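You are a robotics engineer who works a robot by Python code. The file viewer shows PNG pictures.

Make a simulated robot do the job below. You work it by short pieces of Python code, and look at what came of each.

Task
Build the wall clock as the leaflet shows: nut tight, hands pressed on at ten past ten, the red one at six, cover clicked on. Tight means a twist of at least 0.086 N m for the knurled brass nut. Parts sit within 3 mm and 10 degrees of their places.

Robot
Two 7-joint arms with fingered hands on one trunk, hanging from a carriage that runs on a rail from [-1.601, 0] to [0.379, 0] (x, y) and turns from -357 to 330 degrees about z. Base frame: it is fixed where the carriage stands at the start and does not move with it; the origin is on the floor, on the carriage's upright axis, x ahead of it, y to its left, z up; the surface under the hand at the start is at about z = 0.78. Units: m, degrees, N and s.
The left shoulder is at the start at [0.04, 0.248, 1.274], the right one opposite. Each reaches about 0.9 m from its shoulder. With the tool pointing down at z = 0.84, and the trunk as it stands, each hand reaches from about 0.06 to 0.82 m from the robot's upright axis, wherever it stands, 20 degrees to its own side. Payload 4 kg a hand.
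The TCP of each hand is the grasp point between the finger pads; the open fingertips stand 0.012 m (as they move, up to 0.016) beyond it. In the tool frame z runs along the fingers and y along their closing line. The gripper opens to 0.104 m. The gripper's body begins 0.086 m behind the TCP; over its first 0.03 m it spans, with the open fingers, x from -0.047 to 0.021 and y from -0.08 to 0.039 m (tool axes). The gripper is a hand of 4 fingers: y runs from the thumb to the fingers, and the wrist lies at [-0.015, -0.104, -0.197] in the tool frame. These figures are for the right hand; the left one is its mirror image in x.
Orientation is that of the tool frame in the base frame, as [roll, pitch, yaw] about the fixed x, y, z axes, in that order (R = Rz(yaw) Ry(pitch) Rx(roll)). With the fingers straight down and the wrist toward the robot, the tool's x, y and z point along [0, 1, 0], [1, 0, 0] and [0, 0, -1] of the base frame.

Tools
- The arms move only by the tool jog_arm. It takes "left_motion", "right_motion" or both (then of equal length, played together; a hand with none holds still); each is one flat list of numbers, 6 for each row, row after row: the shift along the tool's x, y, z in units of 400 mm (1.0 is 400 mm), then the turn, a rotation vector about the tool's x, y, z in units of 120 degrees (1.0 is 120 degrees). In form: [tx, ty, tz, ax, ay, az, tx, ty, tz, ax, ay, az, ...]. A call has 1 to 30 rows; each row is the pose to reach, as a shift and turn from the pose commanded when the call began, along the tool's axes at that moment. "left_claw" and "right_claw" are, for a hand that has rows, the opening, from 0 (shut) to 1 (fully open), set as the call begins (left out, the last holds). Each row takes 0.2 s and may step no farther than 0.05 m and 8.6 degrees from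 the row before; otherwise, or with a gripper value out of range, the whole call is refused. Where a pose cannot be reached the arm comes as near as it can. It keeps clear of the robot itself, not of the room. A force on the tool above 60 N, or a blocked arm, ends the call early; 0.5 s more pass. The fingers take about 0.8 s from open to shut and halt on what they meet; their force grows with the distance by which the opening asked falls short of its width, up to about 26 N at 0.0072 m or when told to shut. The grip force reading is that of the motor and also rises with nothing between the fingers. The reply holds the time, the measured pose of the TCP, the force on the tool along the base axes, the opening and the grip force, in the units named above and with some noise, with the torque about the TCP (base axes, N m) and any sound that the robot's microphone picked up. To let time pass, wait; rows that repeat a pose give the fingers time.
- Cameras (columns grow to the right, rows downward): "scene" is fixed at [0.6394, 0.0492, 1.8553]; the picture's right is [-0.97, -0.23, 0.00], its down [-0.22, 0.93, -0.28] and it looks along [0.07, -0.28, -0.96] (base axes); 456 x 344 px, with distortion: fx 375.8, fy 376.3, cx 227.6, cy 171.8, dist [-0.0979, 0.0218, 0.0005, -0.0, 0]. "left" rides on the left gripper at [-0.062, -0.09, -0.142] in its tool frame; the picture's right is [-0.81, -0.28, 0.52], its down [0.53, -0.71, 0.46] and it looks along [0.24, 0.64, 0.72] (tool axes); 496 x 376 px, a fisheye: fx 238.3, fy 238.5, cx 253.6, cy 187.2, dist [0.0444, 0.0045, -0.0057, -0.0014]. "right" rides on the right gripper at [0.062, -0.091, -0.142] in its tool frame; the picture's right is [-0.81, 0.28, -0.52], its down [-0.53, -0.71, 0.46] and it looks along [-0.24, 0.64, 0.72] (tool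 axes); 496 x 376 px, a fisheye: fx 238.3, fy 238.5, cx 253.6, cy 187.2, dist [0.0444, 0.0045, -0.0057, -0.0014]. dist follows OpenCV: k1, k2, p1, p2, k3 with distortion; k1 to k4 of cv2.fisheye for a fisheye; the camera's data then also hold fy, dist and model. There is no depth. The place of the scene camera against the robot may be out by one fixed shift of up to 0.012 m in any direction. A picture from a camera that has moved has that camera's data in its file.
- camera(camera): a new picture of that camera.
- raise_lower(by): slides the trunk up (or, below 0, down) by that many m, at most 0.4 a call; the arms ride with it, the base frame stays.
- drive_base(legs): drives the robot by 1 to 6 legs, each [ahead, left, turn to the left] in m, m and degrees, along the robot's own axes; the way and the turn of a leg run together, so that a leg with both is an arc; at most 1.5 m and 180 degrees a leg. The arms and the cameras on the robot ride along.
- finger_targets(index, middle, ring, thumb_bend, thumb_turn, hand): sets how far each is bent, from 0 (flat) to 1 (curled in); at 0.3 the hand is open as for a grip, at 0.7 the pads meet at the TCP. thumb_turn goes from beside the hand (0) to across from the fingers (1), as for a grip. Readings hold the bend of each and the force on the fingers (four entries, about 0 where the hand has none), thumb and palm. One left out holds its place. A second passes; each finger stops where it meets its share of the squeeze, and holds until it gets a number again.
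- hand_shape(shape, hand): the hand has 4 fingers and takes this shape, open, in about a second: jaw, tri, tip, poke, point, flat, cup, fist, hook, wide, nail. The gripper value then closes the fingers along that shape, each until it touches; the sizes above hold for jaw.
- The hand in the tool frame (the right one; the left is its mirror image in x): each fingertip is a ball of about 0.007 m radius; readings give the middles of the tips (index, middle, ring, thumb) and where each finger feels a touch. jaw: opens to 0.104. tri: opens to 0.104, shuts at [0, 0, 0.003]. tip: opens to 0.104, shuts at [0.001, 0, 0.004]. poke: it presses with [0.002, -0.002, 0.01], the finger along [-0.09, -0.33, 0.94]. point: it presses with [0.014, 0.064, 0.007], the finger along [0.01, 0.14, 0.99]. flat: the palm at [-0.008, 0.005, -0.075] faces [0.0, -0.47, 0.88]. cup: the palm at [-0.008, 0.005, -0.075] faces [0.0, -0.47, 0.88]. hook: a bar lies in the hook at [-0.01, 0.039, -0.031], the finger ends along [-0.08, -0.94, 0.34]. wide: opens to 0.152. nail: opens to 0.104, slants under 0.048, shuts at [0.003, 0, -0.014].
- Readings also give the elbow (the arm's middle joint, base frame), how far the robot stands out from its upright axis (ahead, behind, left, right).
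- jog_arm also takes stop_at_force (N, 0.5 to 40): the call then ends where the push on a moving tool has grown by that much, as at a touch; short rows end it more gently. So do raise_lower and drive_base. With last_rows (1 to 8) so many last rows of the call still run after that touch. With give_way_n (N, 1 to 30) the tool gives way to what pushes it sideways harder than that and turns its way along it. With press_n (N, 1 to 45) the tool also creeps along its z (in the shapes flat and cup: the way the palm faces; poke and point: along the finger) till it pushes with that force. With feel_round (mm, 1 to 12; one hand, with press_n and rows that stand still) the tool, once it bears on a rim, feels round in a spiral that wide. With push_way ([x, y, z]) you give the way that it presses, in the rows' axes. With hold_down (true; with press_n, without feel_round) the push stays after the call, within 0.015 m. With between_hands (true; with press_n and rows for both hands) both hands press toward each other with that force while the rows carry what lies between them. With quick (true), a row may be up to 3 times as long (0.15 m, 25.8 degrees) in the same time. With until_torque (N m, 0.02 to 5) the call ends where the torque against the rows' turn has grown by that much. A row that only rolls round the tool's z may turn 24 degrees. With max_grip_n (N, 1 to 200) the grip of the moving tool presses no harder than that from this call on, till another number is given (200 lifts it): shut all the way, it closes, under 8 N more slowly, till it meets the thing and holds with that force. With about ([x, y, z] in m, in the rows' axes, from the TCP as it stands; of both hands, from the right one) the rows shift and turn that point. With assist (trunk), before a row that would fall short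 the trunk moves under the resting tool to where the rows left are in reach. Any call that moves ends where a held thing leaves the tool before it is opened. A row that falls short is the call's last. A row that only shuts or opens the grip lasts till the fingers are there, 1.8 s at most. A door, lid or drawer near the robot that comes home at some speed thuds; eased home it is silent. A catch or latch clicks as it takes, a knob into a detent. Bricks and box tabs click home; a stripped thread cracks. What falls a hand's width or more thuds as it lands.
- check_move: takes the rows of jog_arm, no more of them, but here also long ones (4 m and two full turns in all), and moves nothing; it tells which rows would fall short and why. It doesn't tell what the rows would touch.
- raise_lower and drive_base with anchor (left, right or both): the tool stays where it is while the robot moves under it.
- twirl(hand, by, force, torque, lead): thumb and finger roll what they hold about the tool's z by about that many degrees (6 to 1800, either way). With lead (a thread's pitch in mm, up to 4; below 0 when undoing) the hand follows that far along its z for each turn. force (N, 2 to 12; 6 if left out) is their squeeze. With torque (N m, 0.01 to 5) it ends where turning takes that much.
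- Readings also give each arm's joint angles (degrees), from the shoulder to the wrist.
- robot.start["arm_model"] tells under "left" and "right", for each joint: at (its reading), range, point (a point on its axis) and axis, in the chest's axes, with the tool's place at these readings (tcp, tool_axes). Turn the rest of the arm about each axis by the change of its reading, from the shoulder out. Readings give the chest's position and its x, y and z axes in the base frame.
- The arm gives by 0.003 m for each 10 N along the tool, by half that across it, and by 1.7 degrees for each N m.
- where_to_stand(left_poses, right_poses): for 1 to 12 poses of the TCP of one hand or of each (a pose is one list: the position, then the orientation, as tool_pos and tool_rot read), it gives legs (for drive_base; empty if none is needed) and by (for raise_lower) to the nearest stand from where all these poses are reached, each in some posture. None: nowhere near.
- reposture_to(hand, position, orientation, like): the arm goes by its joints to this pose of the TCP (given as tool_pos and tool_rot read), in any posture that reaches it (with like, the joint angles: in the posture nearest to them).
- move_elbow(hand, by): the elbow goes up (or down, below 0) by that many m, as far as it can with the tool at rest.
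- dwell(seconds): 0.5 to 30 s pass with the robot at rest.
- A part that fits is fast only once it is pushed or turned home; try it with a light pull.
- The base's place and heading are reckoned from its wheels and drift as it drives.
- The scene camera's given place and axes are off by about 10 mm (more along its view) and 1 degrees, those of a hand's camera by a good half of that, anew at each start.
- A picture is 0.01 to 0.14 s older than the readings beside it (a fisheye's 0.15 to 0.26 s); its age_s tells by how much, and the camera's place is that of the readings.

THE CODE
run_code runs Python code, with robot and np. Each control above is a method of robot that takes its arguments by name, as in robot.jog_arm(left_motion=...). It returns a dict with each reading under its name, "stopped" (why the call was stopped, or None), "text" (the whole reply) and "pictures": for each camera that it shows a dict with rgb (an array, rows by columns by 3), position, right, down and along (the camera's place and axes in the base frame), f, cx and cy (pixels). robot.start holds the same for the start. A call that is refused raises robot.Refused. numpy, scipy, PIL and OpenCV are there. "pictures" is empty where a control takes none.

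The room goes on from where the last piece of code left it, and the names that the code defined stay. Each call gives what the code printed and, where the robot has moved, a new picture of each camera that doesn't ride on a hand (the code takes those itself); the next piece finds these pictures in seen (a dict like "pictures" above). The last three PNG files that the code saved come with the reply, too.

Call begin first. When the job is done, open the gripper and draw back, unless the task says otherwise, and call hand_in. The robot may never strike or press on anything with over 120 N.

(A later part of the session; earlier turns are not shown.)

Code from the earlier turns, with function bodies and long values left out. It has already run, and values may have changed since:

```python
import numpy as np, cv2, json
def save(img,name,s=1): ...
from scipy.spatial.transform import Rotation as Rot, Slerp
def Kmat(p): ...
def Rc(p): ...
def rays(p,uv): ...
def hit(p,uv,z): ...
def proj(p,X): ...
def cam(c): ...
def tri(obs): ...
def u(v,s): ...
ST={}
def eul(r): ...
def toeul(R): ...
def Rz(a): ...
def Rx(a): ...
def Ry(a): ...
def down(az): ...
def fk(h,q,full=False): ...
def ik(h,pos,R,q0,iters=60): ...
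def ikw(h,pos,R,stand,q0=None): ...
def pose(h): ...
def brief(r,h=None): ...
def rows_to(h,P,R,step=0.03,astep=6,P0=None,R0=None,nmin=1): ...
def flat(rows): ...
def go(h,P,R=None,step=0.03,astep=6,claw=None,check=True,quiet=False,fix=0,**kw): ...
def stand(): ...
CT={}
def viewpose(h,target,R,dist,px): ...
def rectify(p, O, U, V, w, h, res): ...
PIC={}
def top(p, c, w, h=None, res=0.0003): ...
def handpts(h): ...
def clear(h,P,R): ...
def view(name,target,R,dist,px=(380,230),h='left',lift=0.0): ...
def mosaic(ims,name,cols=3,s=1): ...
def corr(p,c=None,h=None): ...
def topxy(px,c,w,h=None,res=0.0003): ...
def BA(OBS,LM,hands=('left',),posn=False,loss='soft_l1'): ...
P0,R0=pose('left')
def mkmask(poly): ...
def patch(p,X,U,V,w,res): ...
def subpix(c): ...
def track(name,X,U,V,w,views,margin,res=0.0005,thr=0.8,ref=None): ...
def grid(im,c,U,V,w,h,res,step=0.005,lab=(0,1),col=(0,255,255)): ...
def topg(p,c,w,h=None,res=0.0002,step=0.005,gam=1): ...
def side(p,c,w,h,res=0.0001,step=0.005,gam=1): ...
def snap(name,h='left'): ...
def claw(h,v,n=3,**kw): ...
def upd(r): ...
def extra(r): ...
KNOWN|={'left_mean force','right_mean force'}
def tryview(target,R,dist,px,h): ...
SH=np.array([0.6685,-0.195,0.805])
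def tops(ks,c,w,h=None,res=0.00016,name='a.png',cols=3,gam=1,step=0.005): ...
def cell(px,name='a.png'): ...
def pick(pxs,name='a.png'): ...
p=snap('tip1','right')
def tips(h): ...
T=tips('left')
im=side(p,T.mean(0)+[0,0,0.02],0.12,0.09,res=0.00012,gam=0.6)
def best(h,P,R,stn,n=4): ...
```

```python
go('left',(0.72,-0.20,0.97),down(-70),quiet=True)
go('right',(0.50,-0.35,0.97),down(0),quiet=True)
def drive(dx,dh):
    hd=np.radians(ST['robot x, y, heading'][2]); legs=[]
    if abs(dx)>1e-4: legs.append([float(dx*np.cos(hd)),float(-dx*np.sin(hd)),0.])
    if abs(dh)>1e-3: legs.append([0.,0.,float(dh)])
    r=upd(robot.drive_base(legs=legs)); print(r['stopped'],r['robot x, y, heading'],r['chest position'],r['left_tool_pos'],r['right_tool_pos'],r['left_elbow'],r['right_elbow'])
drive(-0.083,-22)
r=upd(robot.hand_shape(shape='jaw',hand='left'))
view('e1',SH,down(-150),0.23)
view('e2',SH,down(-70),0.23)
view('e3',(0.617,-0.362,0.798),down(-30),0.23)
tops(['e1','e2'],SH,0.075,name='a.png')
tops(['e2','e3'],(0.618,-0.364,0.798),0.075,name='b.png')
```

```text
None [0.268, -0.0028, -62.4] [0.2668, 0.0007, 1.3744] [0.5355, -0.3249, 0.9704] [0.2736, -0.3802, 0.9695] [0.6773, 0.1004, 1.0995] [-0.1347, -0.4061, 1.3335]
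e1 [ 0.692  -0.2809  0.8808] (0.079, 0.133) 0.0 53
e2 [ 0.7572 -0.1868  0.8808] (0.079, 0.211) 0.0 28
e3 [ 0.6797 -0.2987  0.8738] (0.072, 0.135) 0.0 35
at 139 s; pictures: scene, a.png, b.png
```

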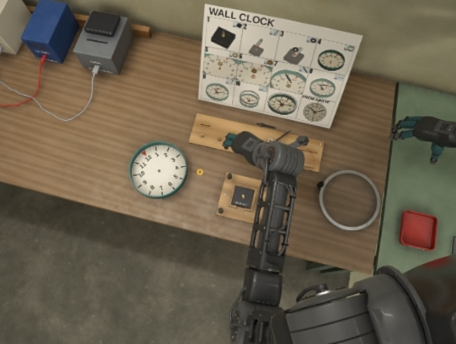

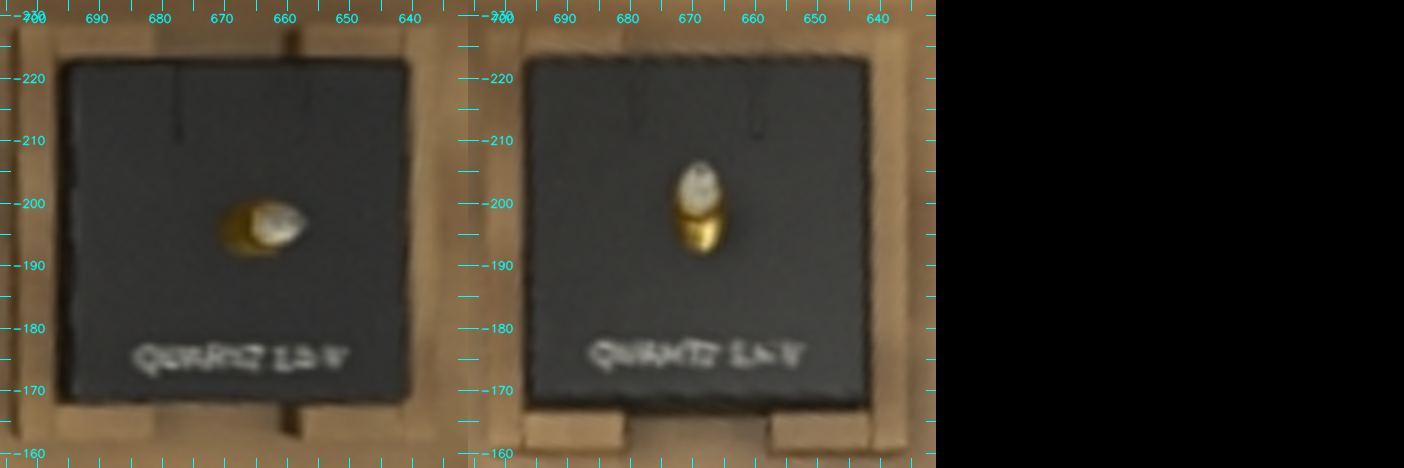

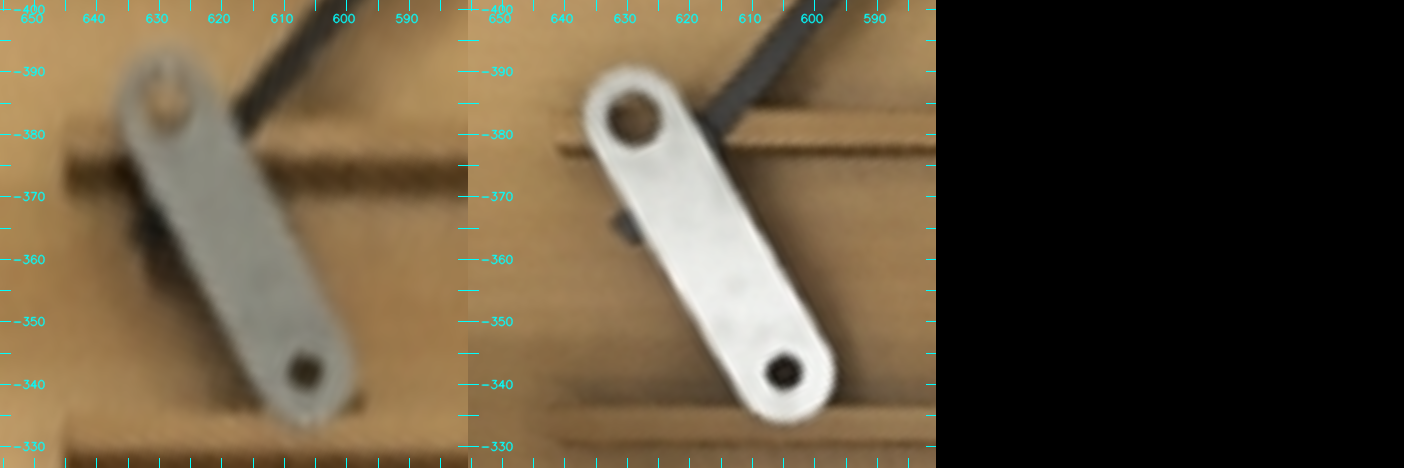

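```python
def rel(h,d=(0,0,0),rv=(0,0,0),n=1,hold=0,claw=None,**kw):
    # shift d and turn rv (degrees), both in base axes, from the commanded pose
    P,R=pose(h); dd=R.T@np.array(d,float); rr=R.T@np.array(rv,float)
    n=int(max(n,np.ceil(np.linalg.norm(dd)/0.04),np.ceil(np.linalg.norm(rr)/8)))
    rows=[np.r_[dd*(i+1)/n/0.4,rr*(i+1)/n/120] for i in range(n)]; rows+=[rows[-1]]*hold
    a={h+'_motion':flat(rows)}
    if claw is not None: a[h+'_claw']=float(claw)
    return upd(robot.jog_arm(**a,**kw))
def mid(h): return tips(h).mean(0)
r=upd(robot.hand_shape(shape='nail',hand='left'))
go('left',(0.55,-0.265,0.85),down(10),claw=0.24,quiet=True)
go('left',(0.55,-0.265,0.80),down(10),quiet=True)
for d in [(0.0004,0,0)]*4+[(-0.0004,0,0)]*4+[(0,0.0004,0)]*4+[(0,-0.0004,0)]*4:
    r=rel('left',d,hold=1); print(d,r['left_tool_pos'],r['left_tool_rot'])
r=rel('left',(0,0,-0.018),n=4)
r=rel('left',(0,0,-0.016),n=16,stop_at_force=2.5); brief(r,'left'); print(tips('left'))
r=upd(robot.dwell(seconds=1)); print(r['left_mean force'],r['left_tool_pos'],r['left_finger forces'],tips('left'))
```

```text
(0.0004, 0, 0) [0.554, -0.2651, 0.7992] [180.0, -0.1, 100.1]
(0.0004, 0, 0) [0.5539, -0.2651, 0.7992] [180.0, -0.1, 100.1]
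(0.0004, 0, 0) [0.553, -0.2663, 0.7995] [180.0, -0.1, 100.1]
(0.0004, 0, 0) [0.5529, -0.2662, 0.7995] [180.0, -0.1, 100.1]
(-0.0004, 0, 0) [0.5528, -0.2661, 0.7995] [180.0, -0.1, 100.1]
(-0.0004, 0, 0) [0.5529, -0.2661, 0.7995] [180.0, -0.1, 100.1]
(-0.0004, 0, 0) [0.5545, -0.2677, 0.7975] [180.0, -0.1, 100.1]
(-0.0004, 0, 0) [0.5521, -0.2655, 0.7982] [180.0, -0.1, 100.1]
(0, 0.0004, 0) [0.5517, -0.2655, 0.797] [180.0, -0.1, 100.0]
(0, 0.0004, 0) [0.5516, -0.2652, 0.7968] [180.0, -0.1, 100.1]
(0, 0.0004, 0) [0.5516, -0.2652, 0.7968] [180.0, -0.1, 100.1]
(0, 0.0004, 0) [0.5525, -0.2636, 0.7993] [180.0, -0.1, 100.1]
(0, -0.0004, 0) [0.5527, -0.2637, 0.7993] [180.0, -0.1, 100.1]
(0, -0.0004, 0) [0.5519, -0.2643, 0.7985] [180.0, -0.1, 100.1]
(0, -0.0004, 0) [0.5518, -0.2642, 0.7985] [180.0, -0.1, 100.1]
(0, -0.0004, 0) [0.5529, -0.2667, 0.7974] [180.0, -0.1, 100.1]
   >> [t=156.6] left_touch: [[-0.0061, 0.0151, -0.0074], -, -, -]
   >> [t=156.6] stopped in row 10 (left hand): the force on the tool changed by as much as was asked; the commanded pose now lies on the row's line, as far along as the tool got
t 156.6 stopped: stopped in row 10 (left hand): the force on the tool changed by as much as was asked; the commanded pose now lies on the row's line, as far along as the tool got
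  left pos [0.5525, -0.265, 0.7725] rot [179.9, -0.1, 100.1] F [0.1, 1.0, 1.8] T [0.02, -0.06, 0.03] w 0.0249 gf 0.1 q [-4.4, 0.0, -34.4, 85.9, -37.8, -94.0, 108.3]
[[ 0.5717 -0.2644  0.7874]
 [ 0.5327 -0.2712  0.7871]]
   >> [t=157.6] left_touch: [[-0.0066, 0.0153, -0.007], -, -, -]
[0.03, -0.18, 2.33] [0.5524, -0.2652, 0.7724] [1.8, 0.0, 0.0, 0.1, 0.1, 0.1] [[ 0.5722 -0.2635  0.7869]
 [ 0.5326 -0.2714  0.787 ]]
at 158 s; pictures: scene
```

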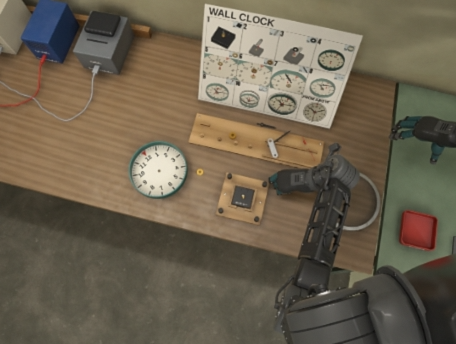

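```python
KNOWN|={'left_touch','right_touch'}
for h in ['left','right']:
    A=np.array([np.r_[p['tool'][1].T@(p['raw'][0]-p['tool'][0])*1000,(Rot.from_matrix(p['tool'][1].T@p['raw'][1]@CT[h][1].T).as_rotvec(degrees=True))] for k,p in PIC.items() if p['hand']==h and 'tool' in p])
    print(h,len(A),A.mean(0),A.std(0))
p=snap('touch'); print(p['raw'][0],ST['left_tool_pos'])
rel('left',(0,0,0.02),n=2)
ref=None
def shift(p,ref,c=(0.56,-0.335,0.795)):
    # apparent shift of the scene, with the reference's pose kept
    q=dict(ref); q['rgb']=p['rgb']; c=np.array(c)
    T=cv2.cvtColor(top(ref,c,0.03,res=0.0002),cv2.COLOR_RGB2GRAY).astype(np.float32); S=cv2.cvtColor(top(q,c,0.04,res=0.0002),cv2.COLOR_RGB2GRAY).astype(np.float32)
    o,mx=subpix(cv2.matchTemplate(S,T,cv2.TM_CCOEFF_NORMED)); return np.array([o[0],-o[1]])*0.2
for d in [(0,0,0)]+[(0.0004,0,0)]*4+[(-0.0004,0,0)]*4+[(0,0.0004,0)]*4+[(0,-0.0004,0)]*4:
    r=rel('left',d,hold=2); p=snap('t')
    if ref is None: ref=p; P0=np.array(r['left_tool_pos'])
    print(np.array(d)*1000,'tool',(r['left_tool_pos']-P0)*1000,'cam',(p['raw'][0]-ref['raw'][0])*1000,'img',shift(p,ref,(0.606,-0.345,0.797)).round(2))
save(p['rgb'],'a.png',2)
```

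```text
left 25 [ -62.4408  -90.663  -142.4038   -0.0031    0.0004    0.0519] [0.6902 0.8101 0.6973 0.0844 0.0637 0.0753]
right 11 [  63.5427  -91.6573 -141.1872   -0.0022    0.1306    0.0863] [0.9691 0.6874 0.6218 0.0734 0.0552 0.0377]
[ 0.4731 -0.3447  0.9161] [0.5524, -0.2652, 0.7724]
[0 0 0] tool [0. 0. 0.] cam [0. 0. 0.] img [0. 0.]
[0.4 0.  0. ] tool [1.5 0.3 0.6] cam [0.5 0.5 0.1] img [ 0.39 -0.  ]
[0.4 0.  0. ] tool [1.5 0.3 0.5] cam [0.5 0.5 0. ] img [0.96 0.2 ]
[0.4 0.  0. ] tool [1.5 0.3 0.5] cam [0.5 0.5 0. ] img [0.93 0.17]
[0.4 0.  0. ] tool [ 2.6  1.2 -0.5] cam [ 2.6  0.4 -0.5] img [1.98 0.3 ]
[-0.4  0.   0. ] tool [ 1.7  1.2 -1. ] cam [2.2 0.3 0. ] img [1.   0.27]
[-0.4  0.   0. ] tool [ 1.6  1.1 -1. ] cam [2.1 0.2 0.1] img [0.91 0.14]
[-0.4  0.   0. ] tool [ 1.6  1.1 -1. ] cam [2.1 0.2 0. ] img [0.93 0.17]
[-0.4  0.   0. ] tool [ 0.4  0.6 -0.5] cam [-0.6  0.5 -0.6] img [-0.33  1.08]
[0.  0.4 0. ] tool [ 0.4  0.5 -0.4] cam [-0.6  0.4 -0.6] img [-0.25  0.85]
[0.  0.4 0. ] tool [ 0.4  0.5 -0.4] cam [-0.6  0.4 -0.6] img [-0.22  0.88]
[0.  0.4 0. ] tool [-0.3  1.3 -0.4] cam [ 1.2  1.9 -0.4] img [-0.69  1.93]
[0.  0.4 0. ] tool [-0.2  1.3 -0.4] cam [ 1.3  1.9 -0.3] img [-0.44  1.84]
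[ 0.  -0.4  0. ] tool [-0.2  1.3 -0.3] cam [ 1.3  1.9 -0.3] img [-0.45  1.83]
[ 0.  -0.4  0. ] tool [0.2 2.3 0.8] cam [-0.1  1.6  0.5] img [-0.05  0.64]
[ 0.  -0.4  0. ] tool [-0.6  0.7  0.4] cam [-0.6 -1.  -0.6] img [-0.27  0.64]
[ 0.  -0.4  0. ] tool [-0.6  0.8  0.4] cam [-0.6 -0.9 -0.6] img [ 0.01 -0.19]
at 170 s; pictures: scene, a.png
```

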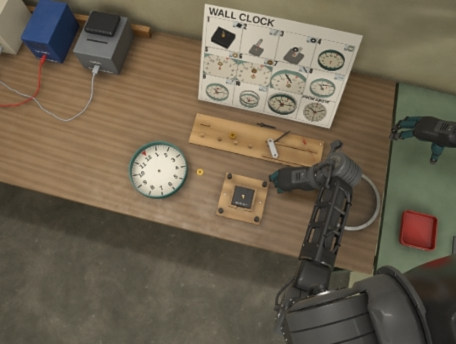

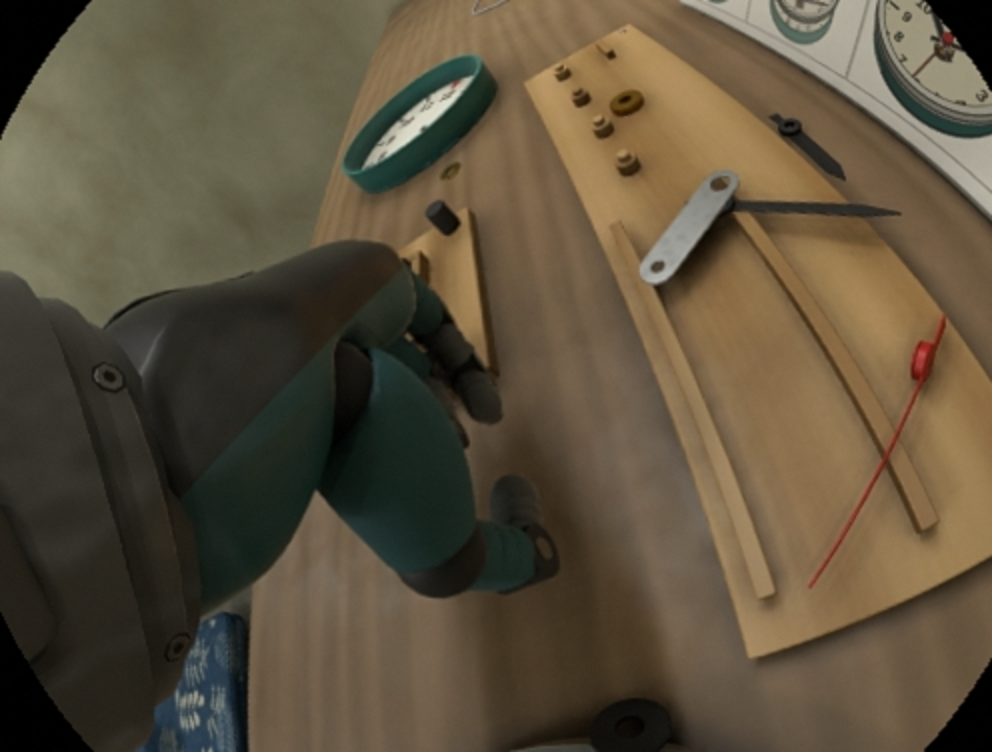

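```python
CAMOFF={'left':np.array([-0.06244,-0.09066,-0.1424]),'right':np.array([0.0633,-0.0917,-0.1414])}
def snap(name,h='left'):
    p=cam(h); P,R=pose(h); p['hand']=h
    Rraw=Rc(p); Rt=Rraw@CT[h][1].T
    Rm=Rot.from_matrix([R,Rt]).mean().as_matrix()
    Pm=0.5*(P+p['position']-Rm@CAMOFF[h])      # both readings fused
    p['tool']=(Pm,Rm); p['raw']=(Pm+Rm@CAMOFF[h],Rm@CT[h][1]); p['ft']=np.array(ST[h+'_fingertips'])
    p=corr(p); PIC[name]=p; return p
PINCH={'left':np.array([-0.0023,0,-0.0145]),'right':np.array([0.0023,0,-0.0145])}
def nailpose(h,xy,znail,R):
    # tool position that puts the pinch over xy with the nails' underside at znail (tool upright)
    return np.array([xy[0],xy[1],znail+0.007])-R@PINCH[h]
hb=np.array([0.629,-0.3826,0.7997]); hs=np.array([0.6052,-0.3425,0.7969])
g=hb+(hs-hb)*25/46.; Rg=down(30.6)
go('left',nailpose('left',g,0.85,Rg),Rg,claw=0.23,quiet=True)
go('left',nailpose('left',g,0.808,Rg),Rg); upd(robot.dwell(seconds=0.5))
p=snap('h1'); print(p['tool'][0],mid('left'),g,ST['left_grip_width'])
save(p['rgb'],'a.png',2)
tops(['h1'],(0.618,-0.364,0.7983),0.09,res=0.00012,name='b.png',cols=1)
```

```text
t 172.6 stopped: None
  left pos [0.6151, -0.3578, 0.7993] rot [179.8, 0.1, 120.5] F [0.8, -0.6, 0.1] T [0.02, 0.03, -0.01] w 0.0254 gf 0.0 q [20.8, -1.8, -36.3, 62.9, -19.3, -103.1, 124.9]
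[ 0.6158 -0.3578  0.7998] [ 0.616  -0.3596  0.8143] [ 0.6161 -0.3608  0.7982] 0.0254
at 173 s; pictures: scene, a.png, b.png
```

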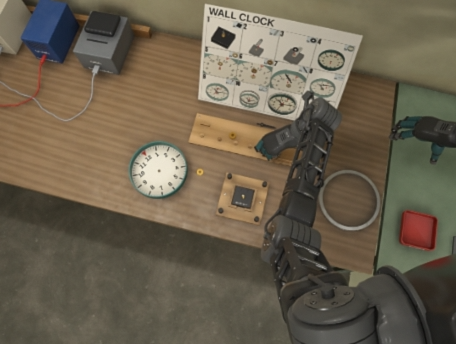

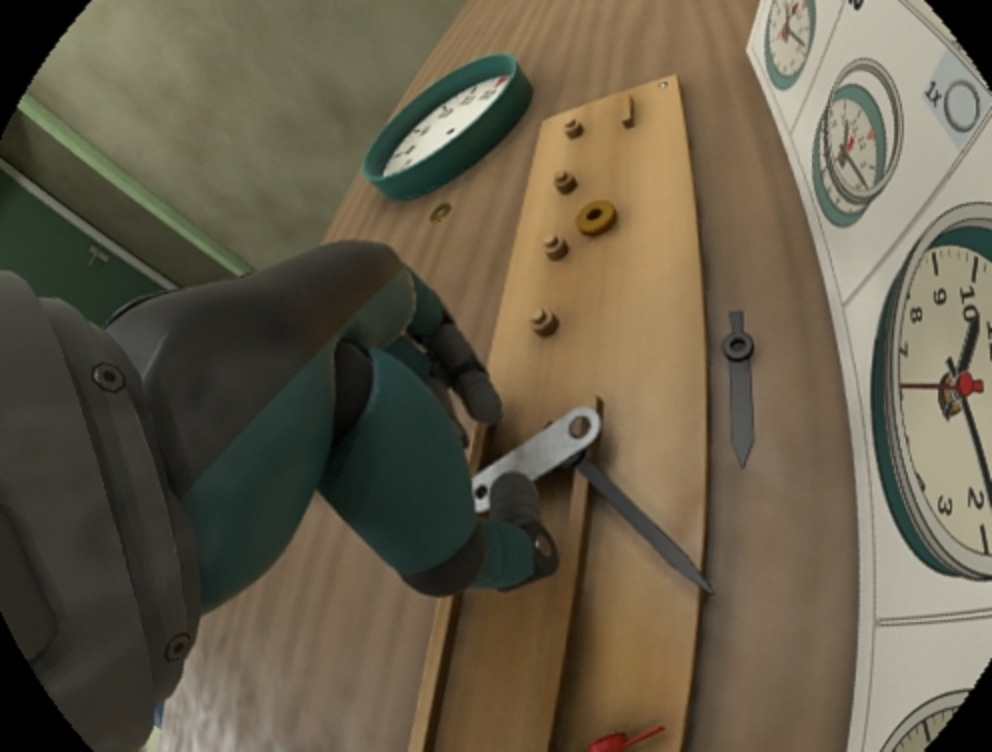

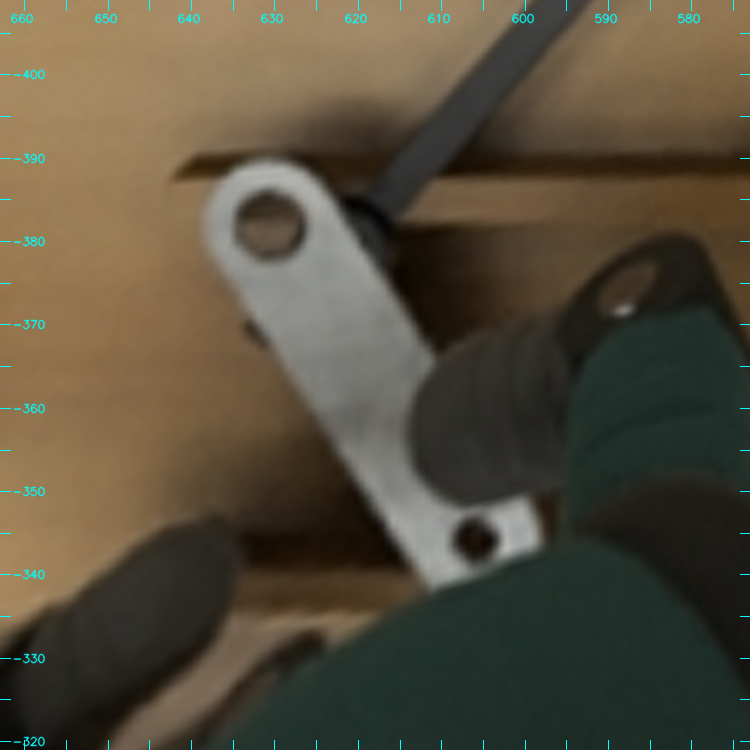

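```python
def fing(h):
    print('  ',h,'w',ST[h+'_grip_width'],'gf',ST[h+'_finger_force'],'ff',ST[h+'_finger forces'],'tips',np.array(ST[h+'_fingertips'])[[0,3]].round(4).tolist(),'touch',ST.get(h+'_touch') if (h+'_touch') in ST['text'] else None,'F',ST.get(h+'_mean force') if (h+'_mean force') in ST['text'] else ST[h+'_contact_force'],'pos',ST[h+'_tool_pos'])
d=nailpose('left',g,0.7945,Rg)-p['tool'][0]; print(d)
r=rel('left',d,n=8,stop_at_force=2.5); fing('left')
r=claw('left',0.0,8,max_grip_n=7); fing('left')
p=snap('h2')
r=rel('left',(0,0,0.02),n=5,hold=2); fing('left')
p=snap('h3')
mosaic([PIC[k]['rgb'][130:330,170:370] for k in ['h2','h3']],'a.png',2,3.5)
```

```text
[-0.0009 -0.001  -0.0128]
   left w 0.0254 gf 0.0 ff [0.1, 0.0, 0.1, 0.0, 0.0, 0.0] tips [[-0.0018, 0.0198, -0.0145], [-0.0023, -0.02, -0.0151]] touch None F [1.3, -0.5, -0.3] pos [0.6134, -0.3573, 0.7871]
   left w 0.0102 gf 5.0 ff [6.6, 0.0, 0.1, 0.1, 7.3, 0.1] tips [[-0.002, 0.0123, -0.0139], [-0.0021, -0.0141, -0.0166]] touch [[-0.0018, 0.0073, -0.0086], None, None, [-0.0029, -0.0096, -0.0097]] F [-0.52, 0.35, 2.08] pos [0.6138, -0.3583, 0.7881]
   >> [t=178.6] stopped in row 4 (left hand): the held thing left the tool; the commanded pose is now the measured one
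   left w 0.0 gf 1.8 ff [0.1, 0.0, 0.0, 0.0, 0.1, 0.0] tips [[-0.0043, 0.0051, -0.013], [-0.0033, -0.0079, -0.0152]] touch None F [-0.3, 0.8, 0.4] pos [0.6154, -0.3588, 0.7975]
at 179 s; pictures: scene, a.png
```

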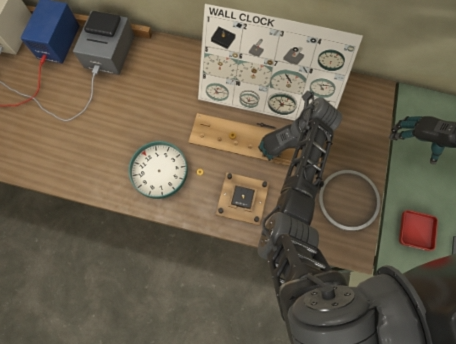

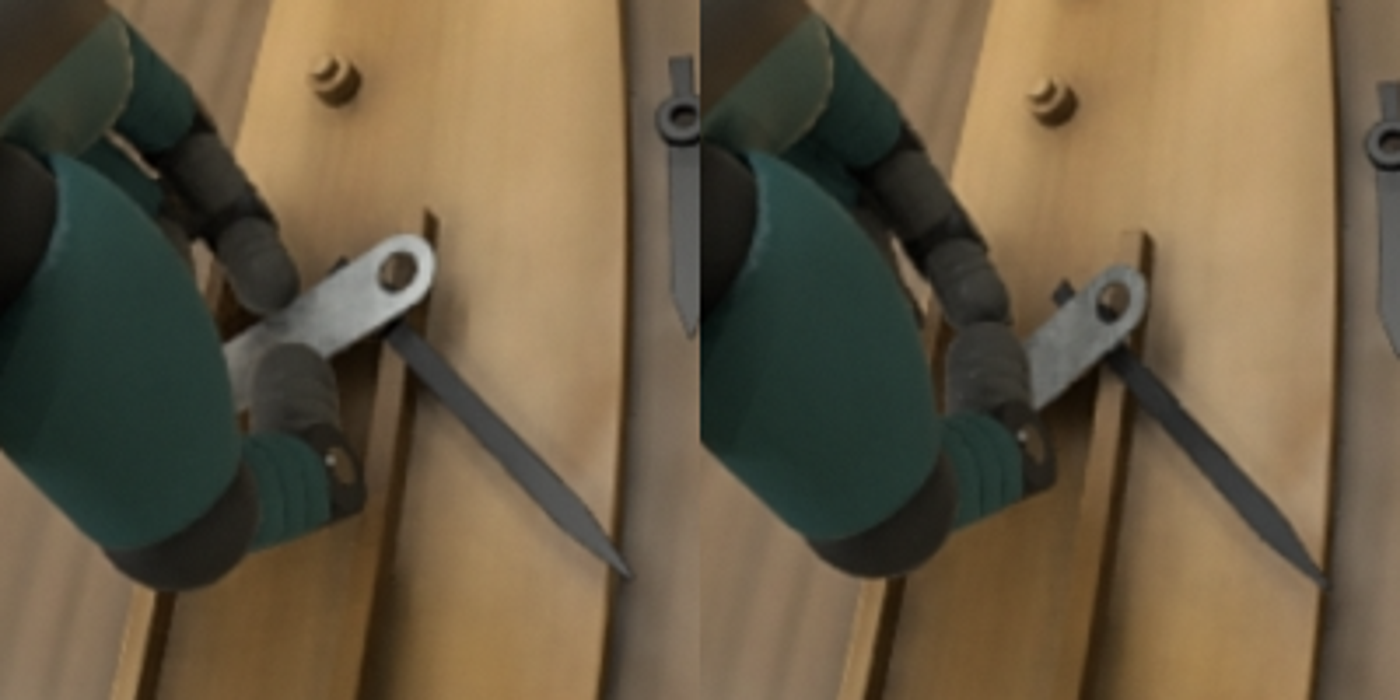

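```python
r=rel('left',(0,0,0.04),n=3)
r=upd(robot.hand_shape(shape='tip',hand='left'))
for v in [0.3,0.22,0.15,0.08]:
    r=claw('left',v,4); fing('left'); print(r['left_fingertips'][1],r['left_bend'])
r=claw('left',0.25,4)
p=snap('h4'); save(p['rgb'],'b.png',2)
r=rel('left',(-0.03,0.04,0.0),(0,0,-30),n=4,hold=3); p=snap('h5')
r=rel('left',(0.06,0.0,0.0),(0,0,-30),n=4,hold=3); p=snap('h6')
tops(['h4','h5','h6'],(0.618,-0.364,0.7983),0.08,res=0.00016)
```

```text
left w 0.0279 gf 0.0 ff [0.1, 0.1, 0.0, 0.0, 0.0, 0.0] tips [[-0.0005, 0.0223, 0.0041], [0.0004, -0.0235, 0.0031]] touch None F [-0.22, -0.24, 0.02] pos [0.6153, -0.3573, 0.8368]
[0.0087, -0.0035, -0.0483] [0.58, 0.93, 0.95, 0.59, 1.0]
   left w 0.0222 gf 0.1 ff [0.0, 0.1, 0.0, 0.0, 0.0, 0.0] tips [[-0.0004, 0.0187, 0.0038], [-0.0001, -0.0192, 0.0021]] touch None F [-0.08, 0.0, 0.18] pos [0.6153, -0.3573, 0.8368]
[0.0084, -0.0041, -0.0471] [0.61, 0.93, 0.95, 0.62, 1.0]
   left w 0.0167 gf 0.1 ff [0.1, 0.1, 0.0, 0.0, 0.0, 0.1] tips [[-0.0012, 0.0157, 0.0048], [0.0001, -0.0159, 0.003]] touch None F [0.0, -0.02, -0.02] pos [0.6153, -0.3573, 0.8367]
[0.0075, -0.004, -0.0485] [0.64, 0.93, 0.95, 0.64, 1.0]
   left w 0.0065 gf 0.1 ff [0.0, 0.1, 0.0, 0.0, 0.0, 0.0] tips [[-0.0008, 0.0117, 0.0031], [0.0004, -0.0121, 0.0025]] touch None F [-0.13, -0.07, 0.16] pos [0.6153, -0.3573, 0.8368]
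[0.0084, -0.0037, -0.0485] [0.65, 0.93, 0.95, 0.68, 1.0]
at 196 s; pictures: scene, b.png, a.png
```

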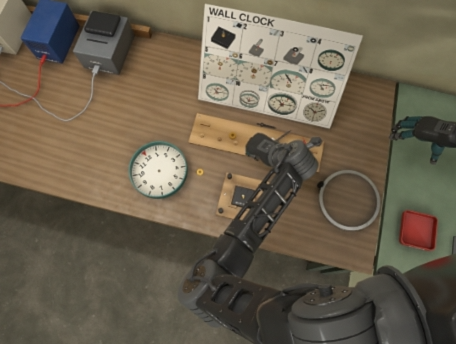

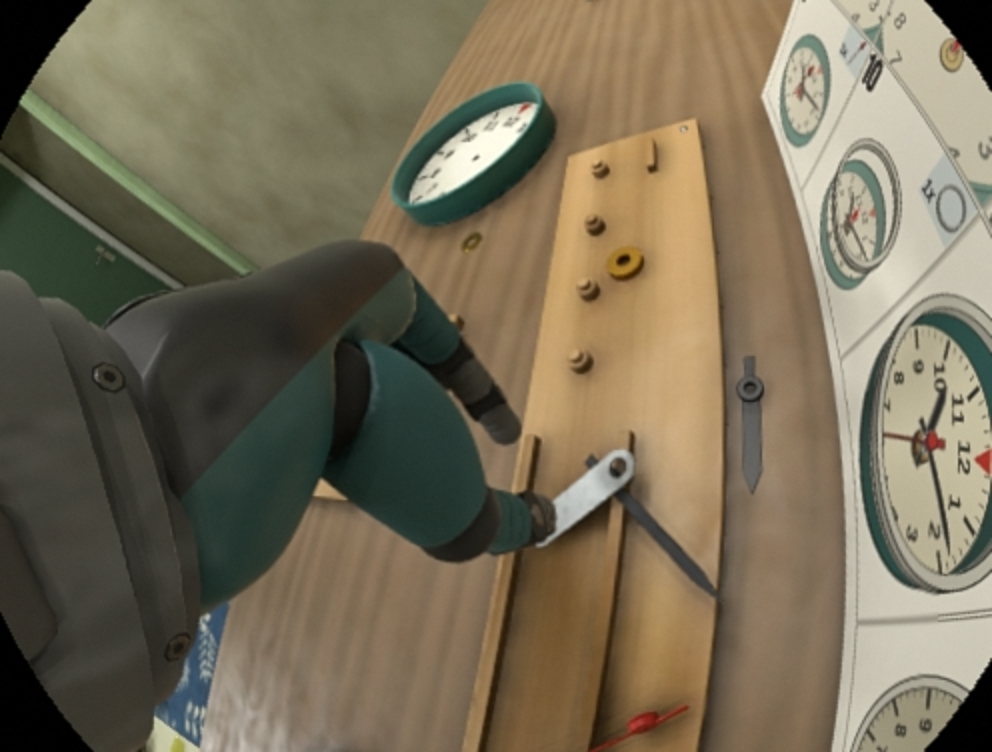

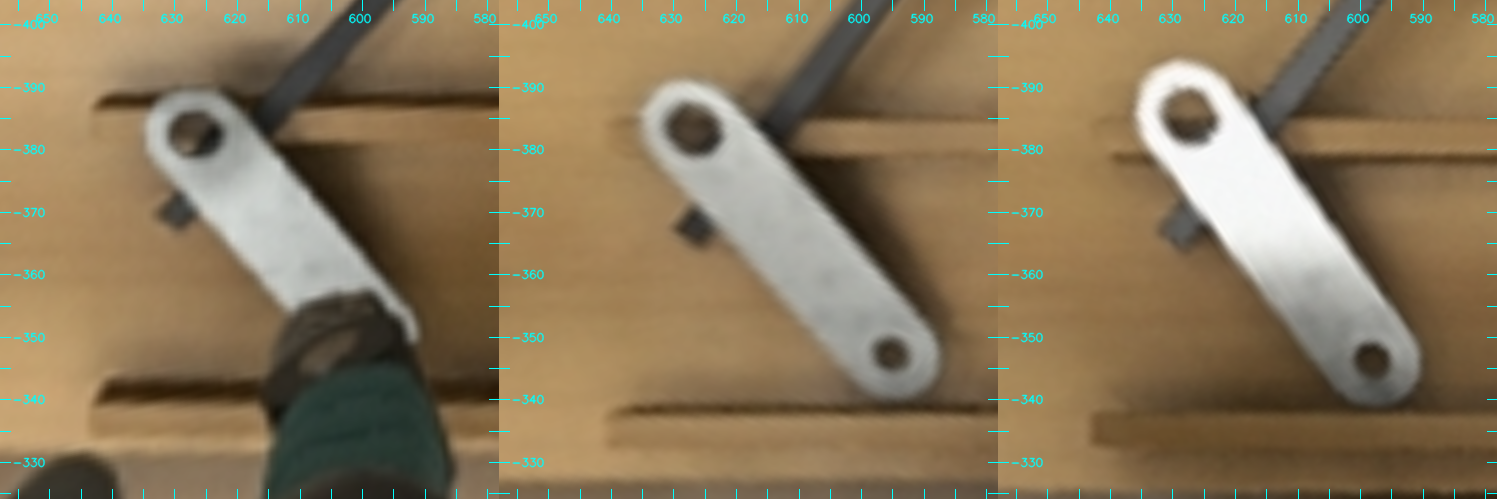

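```python
hb=pick([(194,133),(694,129),(1190,114)])
hs=pick([(891,354),(1372,360)])
def azel(v): return np.degrees(np.arctan2(v[1],v[0])),np.degrees(np.arctan2(v[2],np.hypot(v[0],v[1]))),np.linalg.norm(v)
print(azel(hs-hb))
view('h7',(0.61,-0.365,0.795),down(-110),0.26,(330,170))
tops(['h5','h6','h7'],(0.612,-0.366,0.795),0.08,res=0.00016)
```

```text
[ 0.6254 -0.3839  0.8013] res [ 0.   0.6  0.2 -1.1 -0.2  0.9]
[ 0.5997 -0.3466  0.7915] res [ 0.1 -0.9  0.4  0.9]
(np.float64(124.59462677093748), np.float64(-12.15200497619049), np.float64(0.04635443581929002))
h7 [ 0.7033 -0.3356  0.8644] (0.062, 0.067) 0.0 51
at 200 s; pictures: scene, a.png
```

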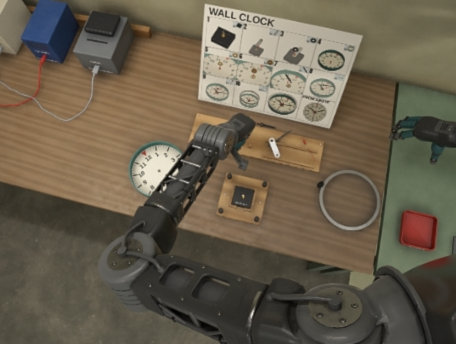

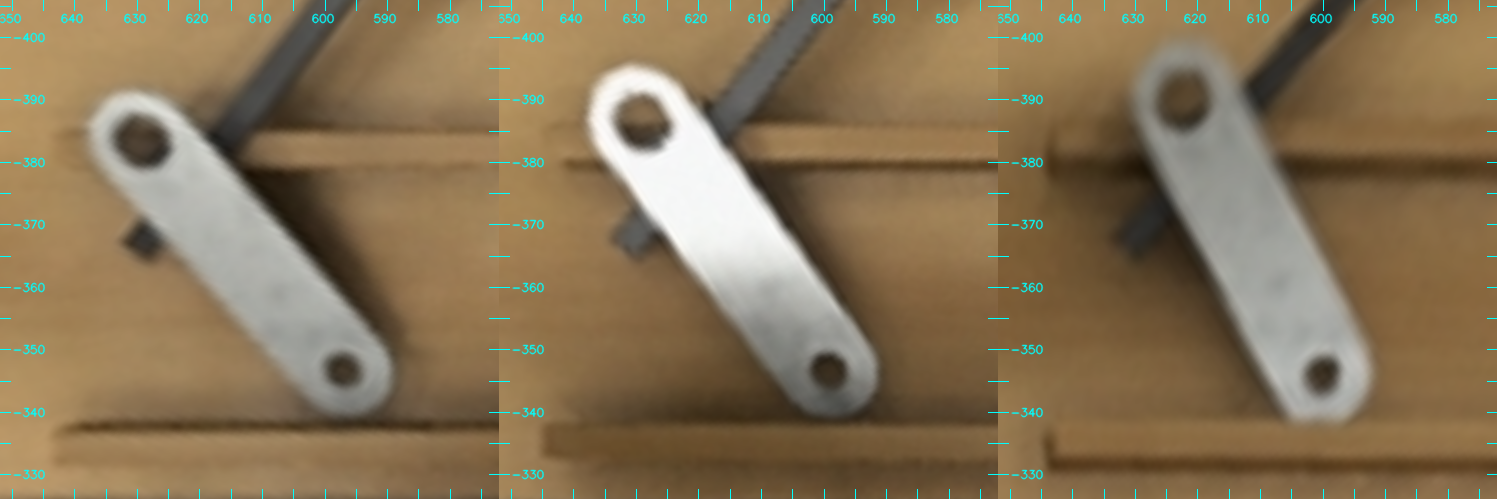

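```python
hb=pick([(142,140),(643,121),(1183,99)]); hs=pick([(343,369),(829,370),(1323,374)]); print(azel(hs-hb))
ax=(hs-hb)/np.linalg.norm(hs-hb); ay=np.cross([0,0,-1],ax); ay/=np.linalg.norm(ay); Rg=np.stack([ax,ay,np.cross(ax,ay)],1); print(Rg,azel(ay))
TIP={'left':np.array([-0.0003,0,0.0033]),'right':np.array([0.0003,0,0.0033])}
g=hb+ax*0.027+Rg[:,2]*0.0007
Pg=g-Rg@TIP['left']; print(g,ikw('left',Pg,Rg,stand(),[20,-2,-36,63,-19,-103,125]))
go('left',(0.62,-0.34,0.87),down(-10),quiet=True)
go('left',Pg-Rg[:,2]*0.05,Rg,claw=0.21,quiet=True)
go('left',Pg-Rg[:,2]*0.016,Rg); upd(robot.dwell(seconds=0.5))
p=snap('h8'); fing('left')
def intool(p,X): return (np.array(X)-p['tool'][0])@p['tool'][1]
def toolview(p,c,w,h=None,res=0.00012,gam=1,step=0.005):
    # picture of the tool-frame plane z=c[2]; right = tool -x, down = tool -y ... seen from the wrist side
    h=h or w; P,R=p['tool']; U=np.array([-1.,0,0]); V=np.array([0,-1.,0]); c=np.array(c,float)
    im=rectify(p,P+R@c,R@U,R@V,w,h,res)
    if gam!=1: im=(255*(im/255.)**gam).astype(np.uint8)
    return grid(im,c,U,V,w,h,res,step)
print(intool(p,hb),intool(p,hs))
save(toolview(p,(-0.01,0,intool(p,hb)[2]),0.08,0.06),'a.png')
```

```text
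[ 0.6244 -0.3837  0.8029] res [-0.  -1.   0.4  0.5  0.4  0.1]
[ 0.5991 -0.3468  0.793 ] res [-0.1 -1.   0.7  0.5  0.3  0.1]
(np.float64(124.43061435368026), np.float64(-12.492815274608605), np.float64(0.04580231210362293))
[[-0.552   0.8248  0.1223]
 [ 0.8053  0.5654 -0.1784]
 [-0.2163  0.     -0.9763]] (np.float64(34.43061435368024), np.float64(0.0), np.float64(1.0))
[ 0.6096 -0.3621  0.7963] (array([ 11.1159,  -9.0086, -25.4765,  68.2865, -39.9063, -95.0083, 129.2338]), np.float64(1.6340949506823074e-16), np.float64(13.991443560425234), array([ 0.4903, -0.029 ,  1.0669]))
t 206.6 stopped: None
  left pos [0.6063, -0.3591, 0.8129] rot [-179.7, 12.6, 124.5] F [-0.3, -0.4, -0.1] T [-0.01, 0.04, 0.0] w 0.0198 gf 0.1 q [18.1, 2.6, -43.6, 71.9, -19.1, -103.4, 139.1]
   left w 0.0198 gf 0.0 ff [0.0, 0.0, 0.0, 0.1, 0.0, 0.0] tips [[-0.0006, 0.0181, 0.0033], [-0.0003, -0.019, 0.0029]] touch None F [0.03, -0.07, 0.43] pos [0.6061, -0.3587, 0.813]
[-0.0276  0.0005  0.0168] [0.0182 0.0006 0.0167]
at 207 s; pictures: scene, a.png
```

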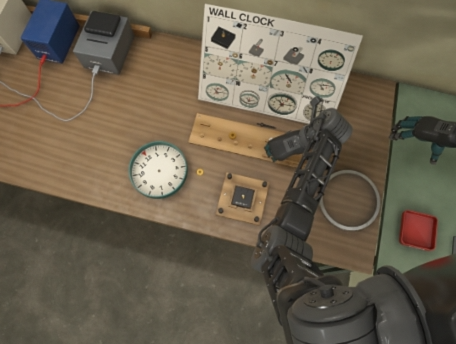

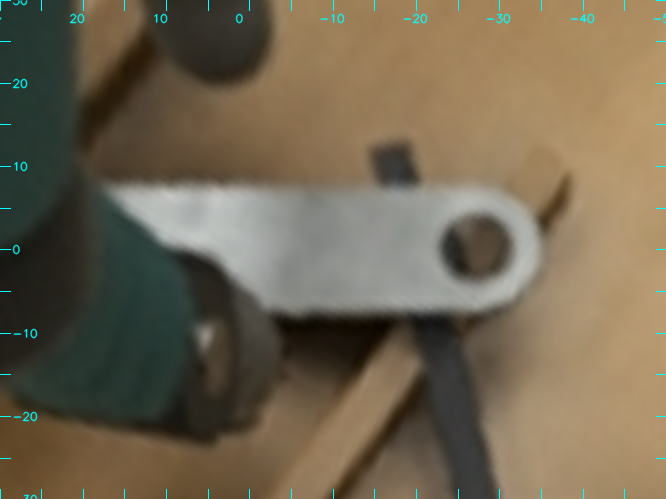

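```python
r=rel('left',Rg[:,2]*0.0148,n=10,stop_at_force=2.0); fing('left')
r=claw('left',0.0,8,max_grip_n=7); fing('left')
p=snap('h9')
tc=ST.get('left_touch')
ok=tc and tc[0] and tc[3] and abs(tc[0][2]-0.003)<0.0035 and abs(tc[3][2]-0.003)<0.0035
print(ok)
ims=[toolview(p,(-0.01,0,0.003),0.08,0.06)]
if ok:
    r=rel('left',(0,0,0.025),n=6,hold=2); fing('left'); p=snap('h10'); ims.append(toolview(p,(-0.01,0,0.003),0.08,0.06))
mosaic(ims,'a.png',2)
```

```text
>> [t=210.0] stopped in row 10 (left hand): the force on the tool changed by as much as was asked; the commanded pose now lies on the row's line, as far along as the tool got
   left w 0.0226 gf 0.1 ff [0.0, 0.1, 0.0, 0.0, 0.4, 0.1] tips [[0.0009, 0.0172, 0.0029], [-0.0003, -0.019, 0.0029]] touch [None, None, None, [0.0061, -0.0206, 0.0123]] F [-1.4, 0.4, 0.1] pos [0.6082, -0.361, 0.8015]
   left w 0.0054 gf 7.0 ff [4.3, 0.1, 0.0, 0.0, 4.2, 0.0] tips [[-0.0026, 0.0058, 0.0024], [-0.0004, -0.0059, 0.0019]] touch [[-0.0024, 0.0022, 0.0029], None, None, [-0.0008, -0.0002, 0.0022]] F [-0.13, 0.28, 1.26] pos [0.6079, -0.3604, 0.8013]
True
   left w 0.0053 gf 7.2 ff [3.9, 0.0, 0.0, 0.0, 4.1, 0.0] tips [[-0.0026, 0.0058, 0.0024], [-0.0004, -0.0059, 0.0019]] touch [[-0.0021, 0.0011, 0.0027], None, None, [-0.0006, 0.0004, 0.0019]] F [-0.15, 0.17, 0.02] pos [0.6077, -0.3608, 0.8263]
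at 214 s; pictures: scene, a.png
```

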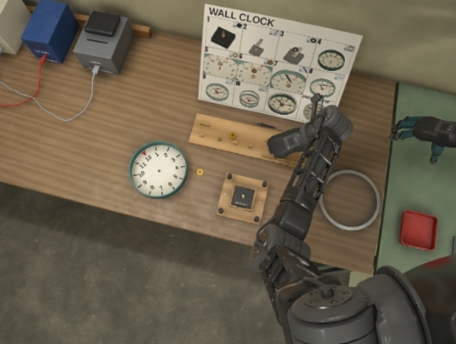

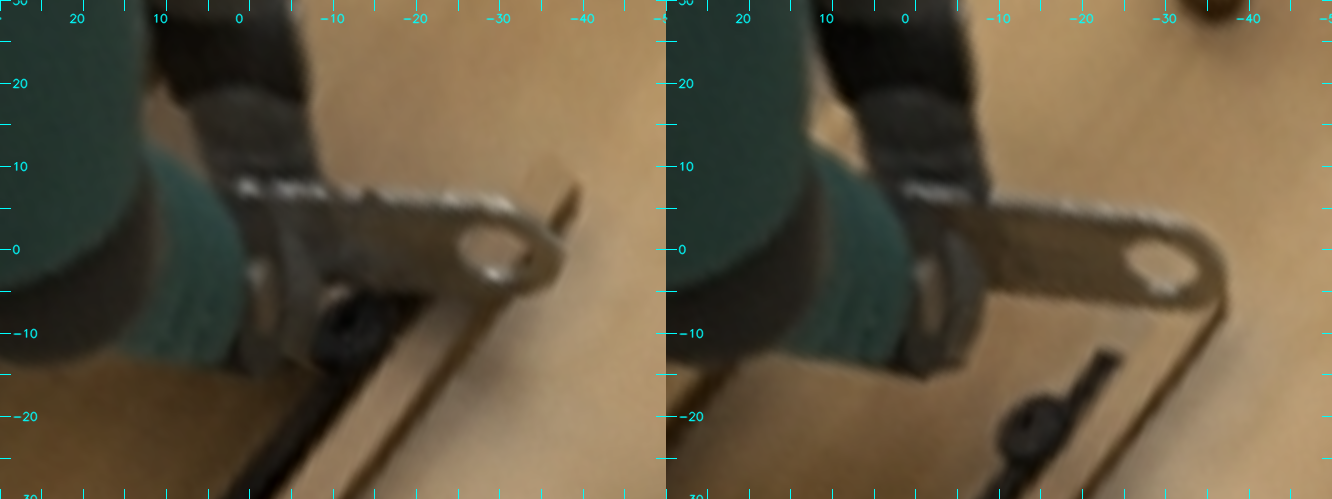

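```python
rel('left',(0,0,0.05),n=4)
Rl=down(-80)@Rx(-30)
go('left',(0.55,-0.27,0.88),down(-30),quiet=True)
go('left',(0.535,-0.20,0.815),Rl,step=0.02); fing('left')
r=rel('left',(0,0,-0.012),n=3)
r=rel('left',(0,0,-0.016),n=12,stop_at_force=1.8); fing('left')
p=snap('t'); save(p['rgb'],'a.png',2)
```

```text
t 220.4 stopped: None
  left pos [0.5359, -0.2015, 0.8139] rot [150.1, -0.3, 10.0] F [1.4, -0.3, -0.1] T [0.04, 0.01, 0.01] w 0.0065 gf 7.4 q [8.1, 52.1, -86.1, 107.3, -70.3, -55.3, 115.6]
   left w 0.0065 gf 7.4 ff [4.2, 0.0, 0.0, 0.0, 4.2, 0.1] tips [[-0.0021, 0.0044, 0.0026], [-0.0017, -0.0071, 0.0021]] touch [[-0.0021, -0.0001, 0.0025], None, None, [-0.0017, -0.0009, 0.0015]] F [1.4, -0.3, -0.1] pos [0.5359, -0.2015, 0.8139]
   >> [t=223.4] stopped in row 8 (left hand): the force on the tool changed by as much as was asked; the commanded pose now lies on the row's line, as far along as the tool got
   left w 0.0067 gf 7.1 ff [4.7, 0.1, 0.1, 0.0, 5.4, 0.1] tips [[-0.0021, 0.0044, 0.0026], [-0.0017, -0.0071, 0.0021]] touch [[-0.0013, 0.0003, 0.0015], None, None, [-0.0019, -0.0022, 0.0031]] F [0.8, -0.5, 0.8] pos [0.5362, -0.2027, 0.7935]
at 223 s; pictures: scene, a.png
```

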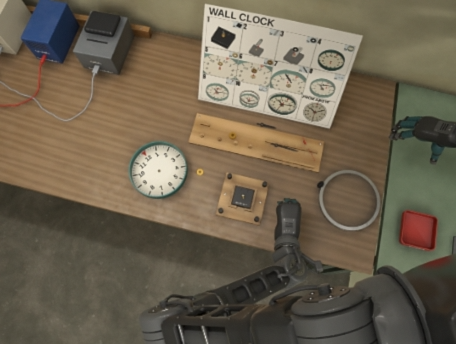

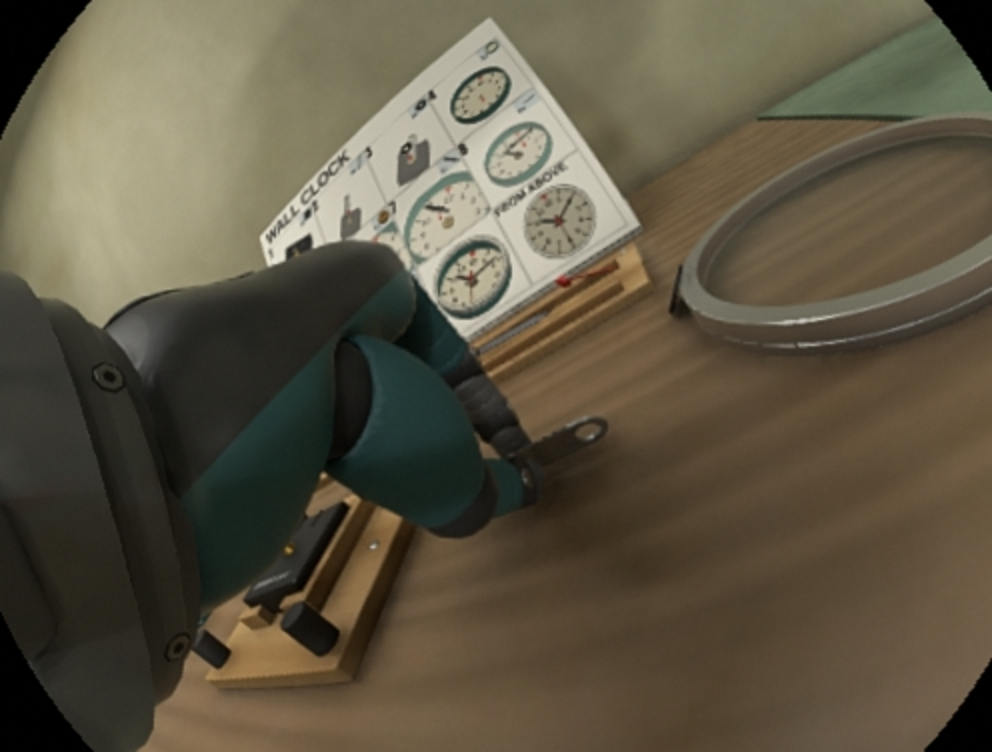

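```python
r=rel('left',(0,0,0.002),n=2,hold=2,claw=0.08); fing('left')
r=rel('left',(0,0.004,0.006),n=3,hold=2,claw=0.25); fing('left')
r=rel('left',(0,0.0,0.03),n=5)
go('left',(0.535,-0.20,0.85),down(-80),quiet=True)
r=upd(robot.hand_shape(shape='nail',hand='left'))
r=claw('left',0.26,5); p=snap('h11')
go('left',(0.60,-0.21,0.85),down(-100),quiet=True); upd(robot.dwell(seconds=0.5)); p=snap('h12')
tops(['h11','h12'],(0.535,-0.2,0.7812),0.10,res=0.00016)
```

```text
left w 0.0067 gf 0.0 ff [0.7, 0.0, 0.0, 0.1, 0.8, 0.1] tips [[-0.0016, 0.0056, 0.0026], [-0.0008, -0.0072, 0.002]] touch [[-0.0017, -0.0007, 0.0029], None, None, [-0.0015, -0.0006, 0.003]] F [0.02, 0.46, -0.08] pos [0.5363, -0.2017, 0.7955]
   left w 0.0245 gf 0.1 ff [0.1, 0.0, 0.0, 0.0, 3.4, 0.0] tips [[-0.0007, 0.0198, 0.0037], [-0.0005, -0.0209, 0.003]] touch [None, None, None, [-0.0031, -0.0252, 0.0124]] F [0.15, -1.03, 1.78] pos [0.5339, -0.1982, 0.8028]
at 234 s; pictures: scene, a.png
```

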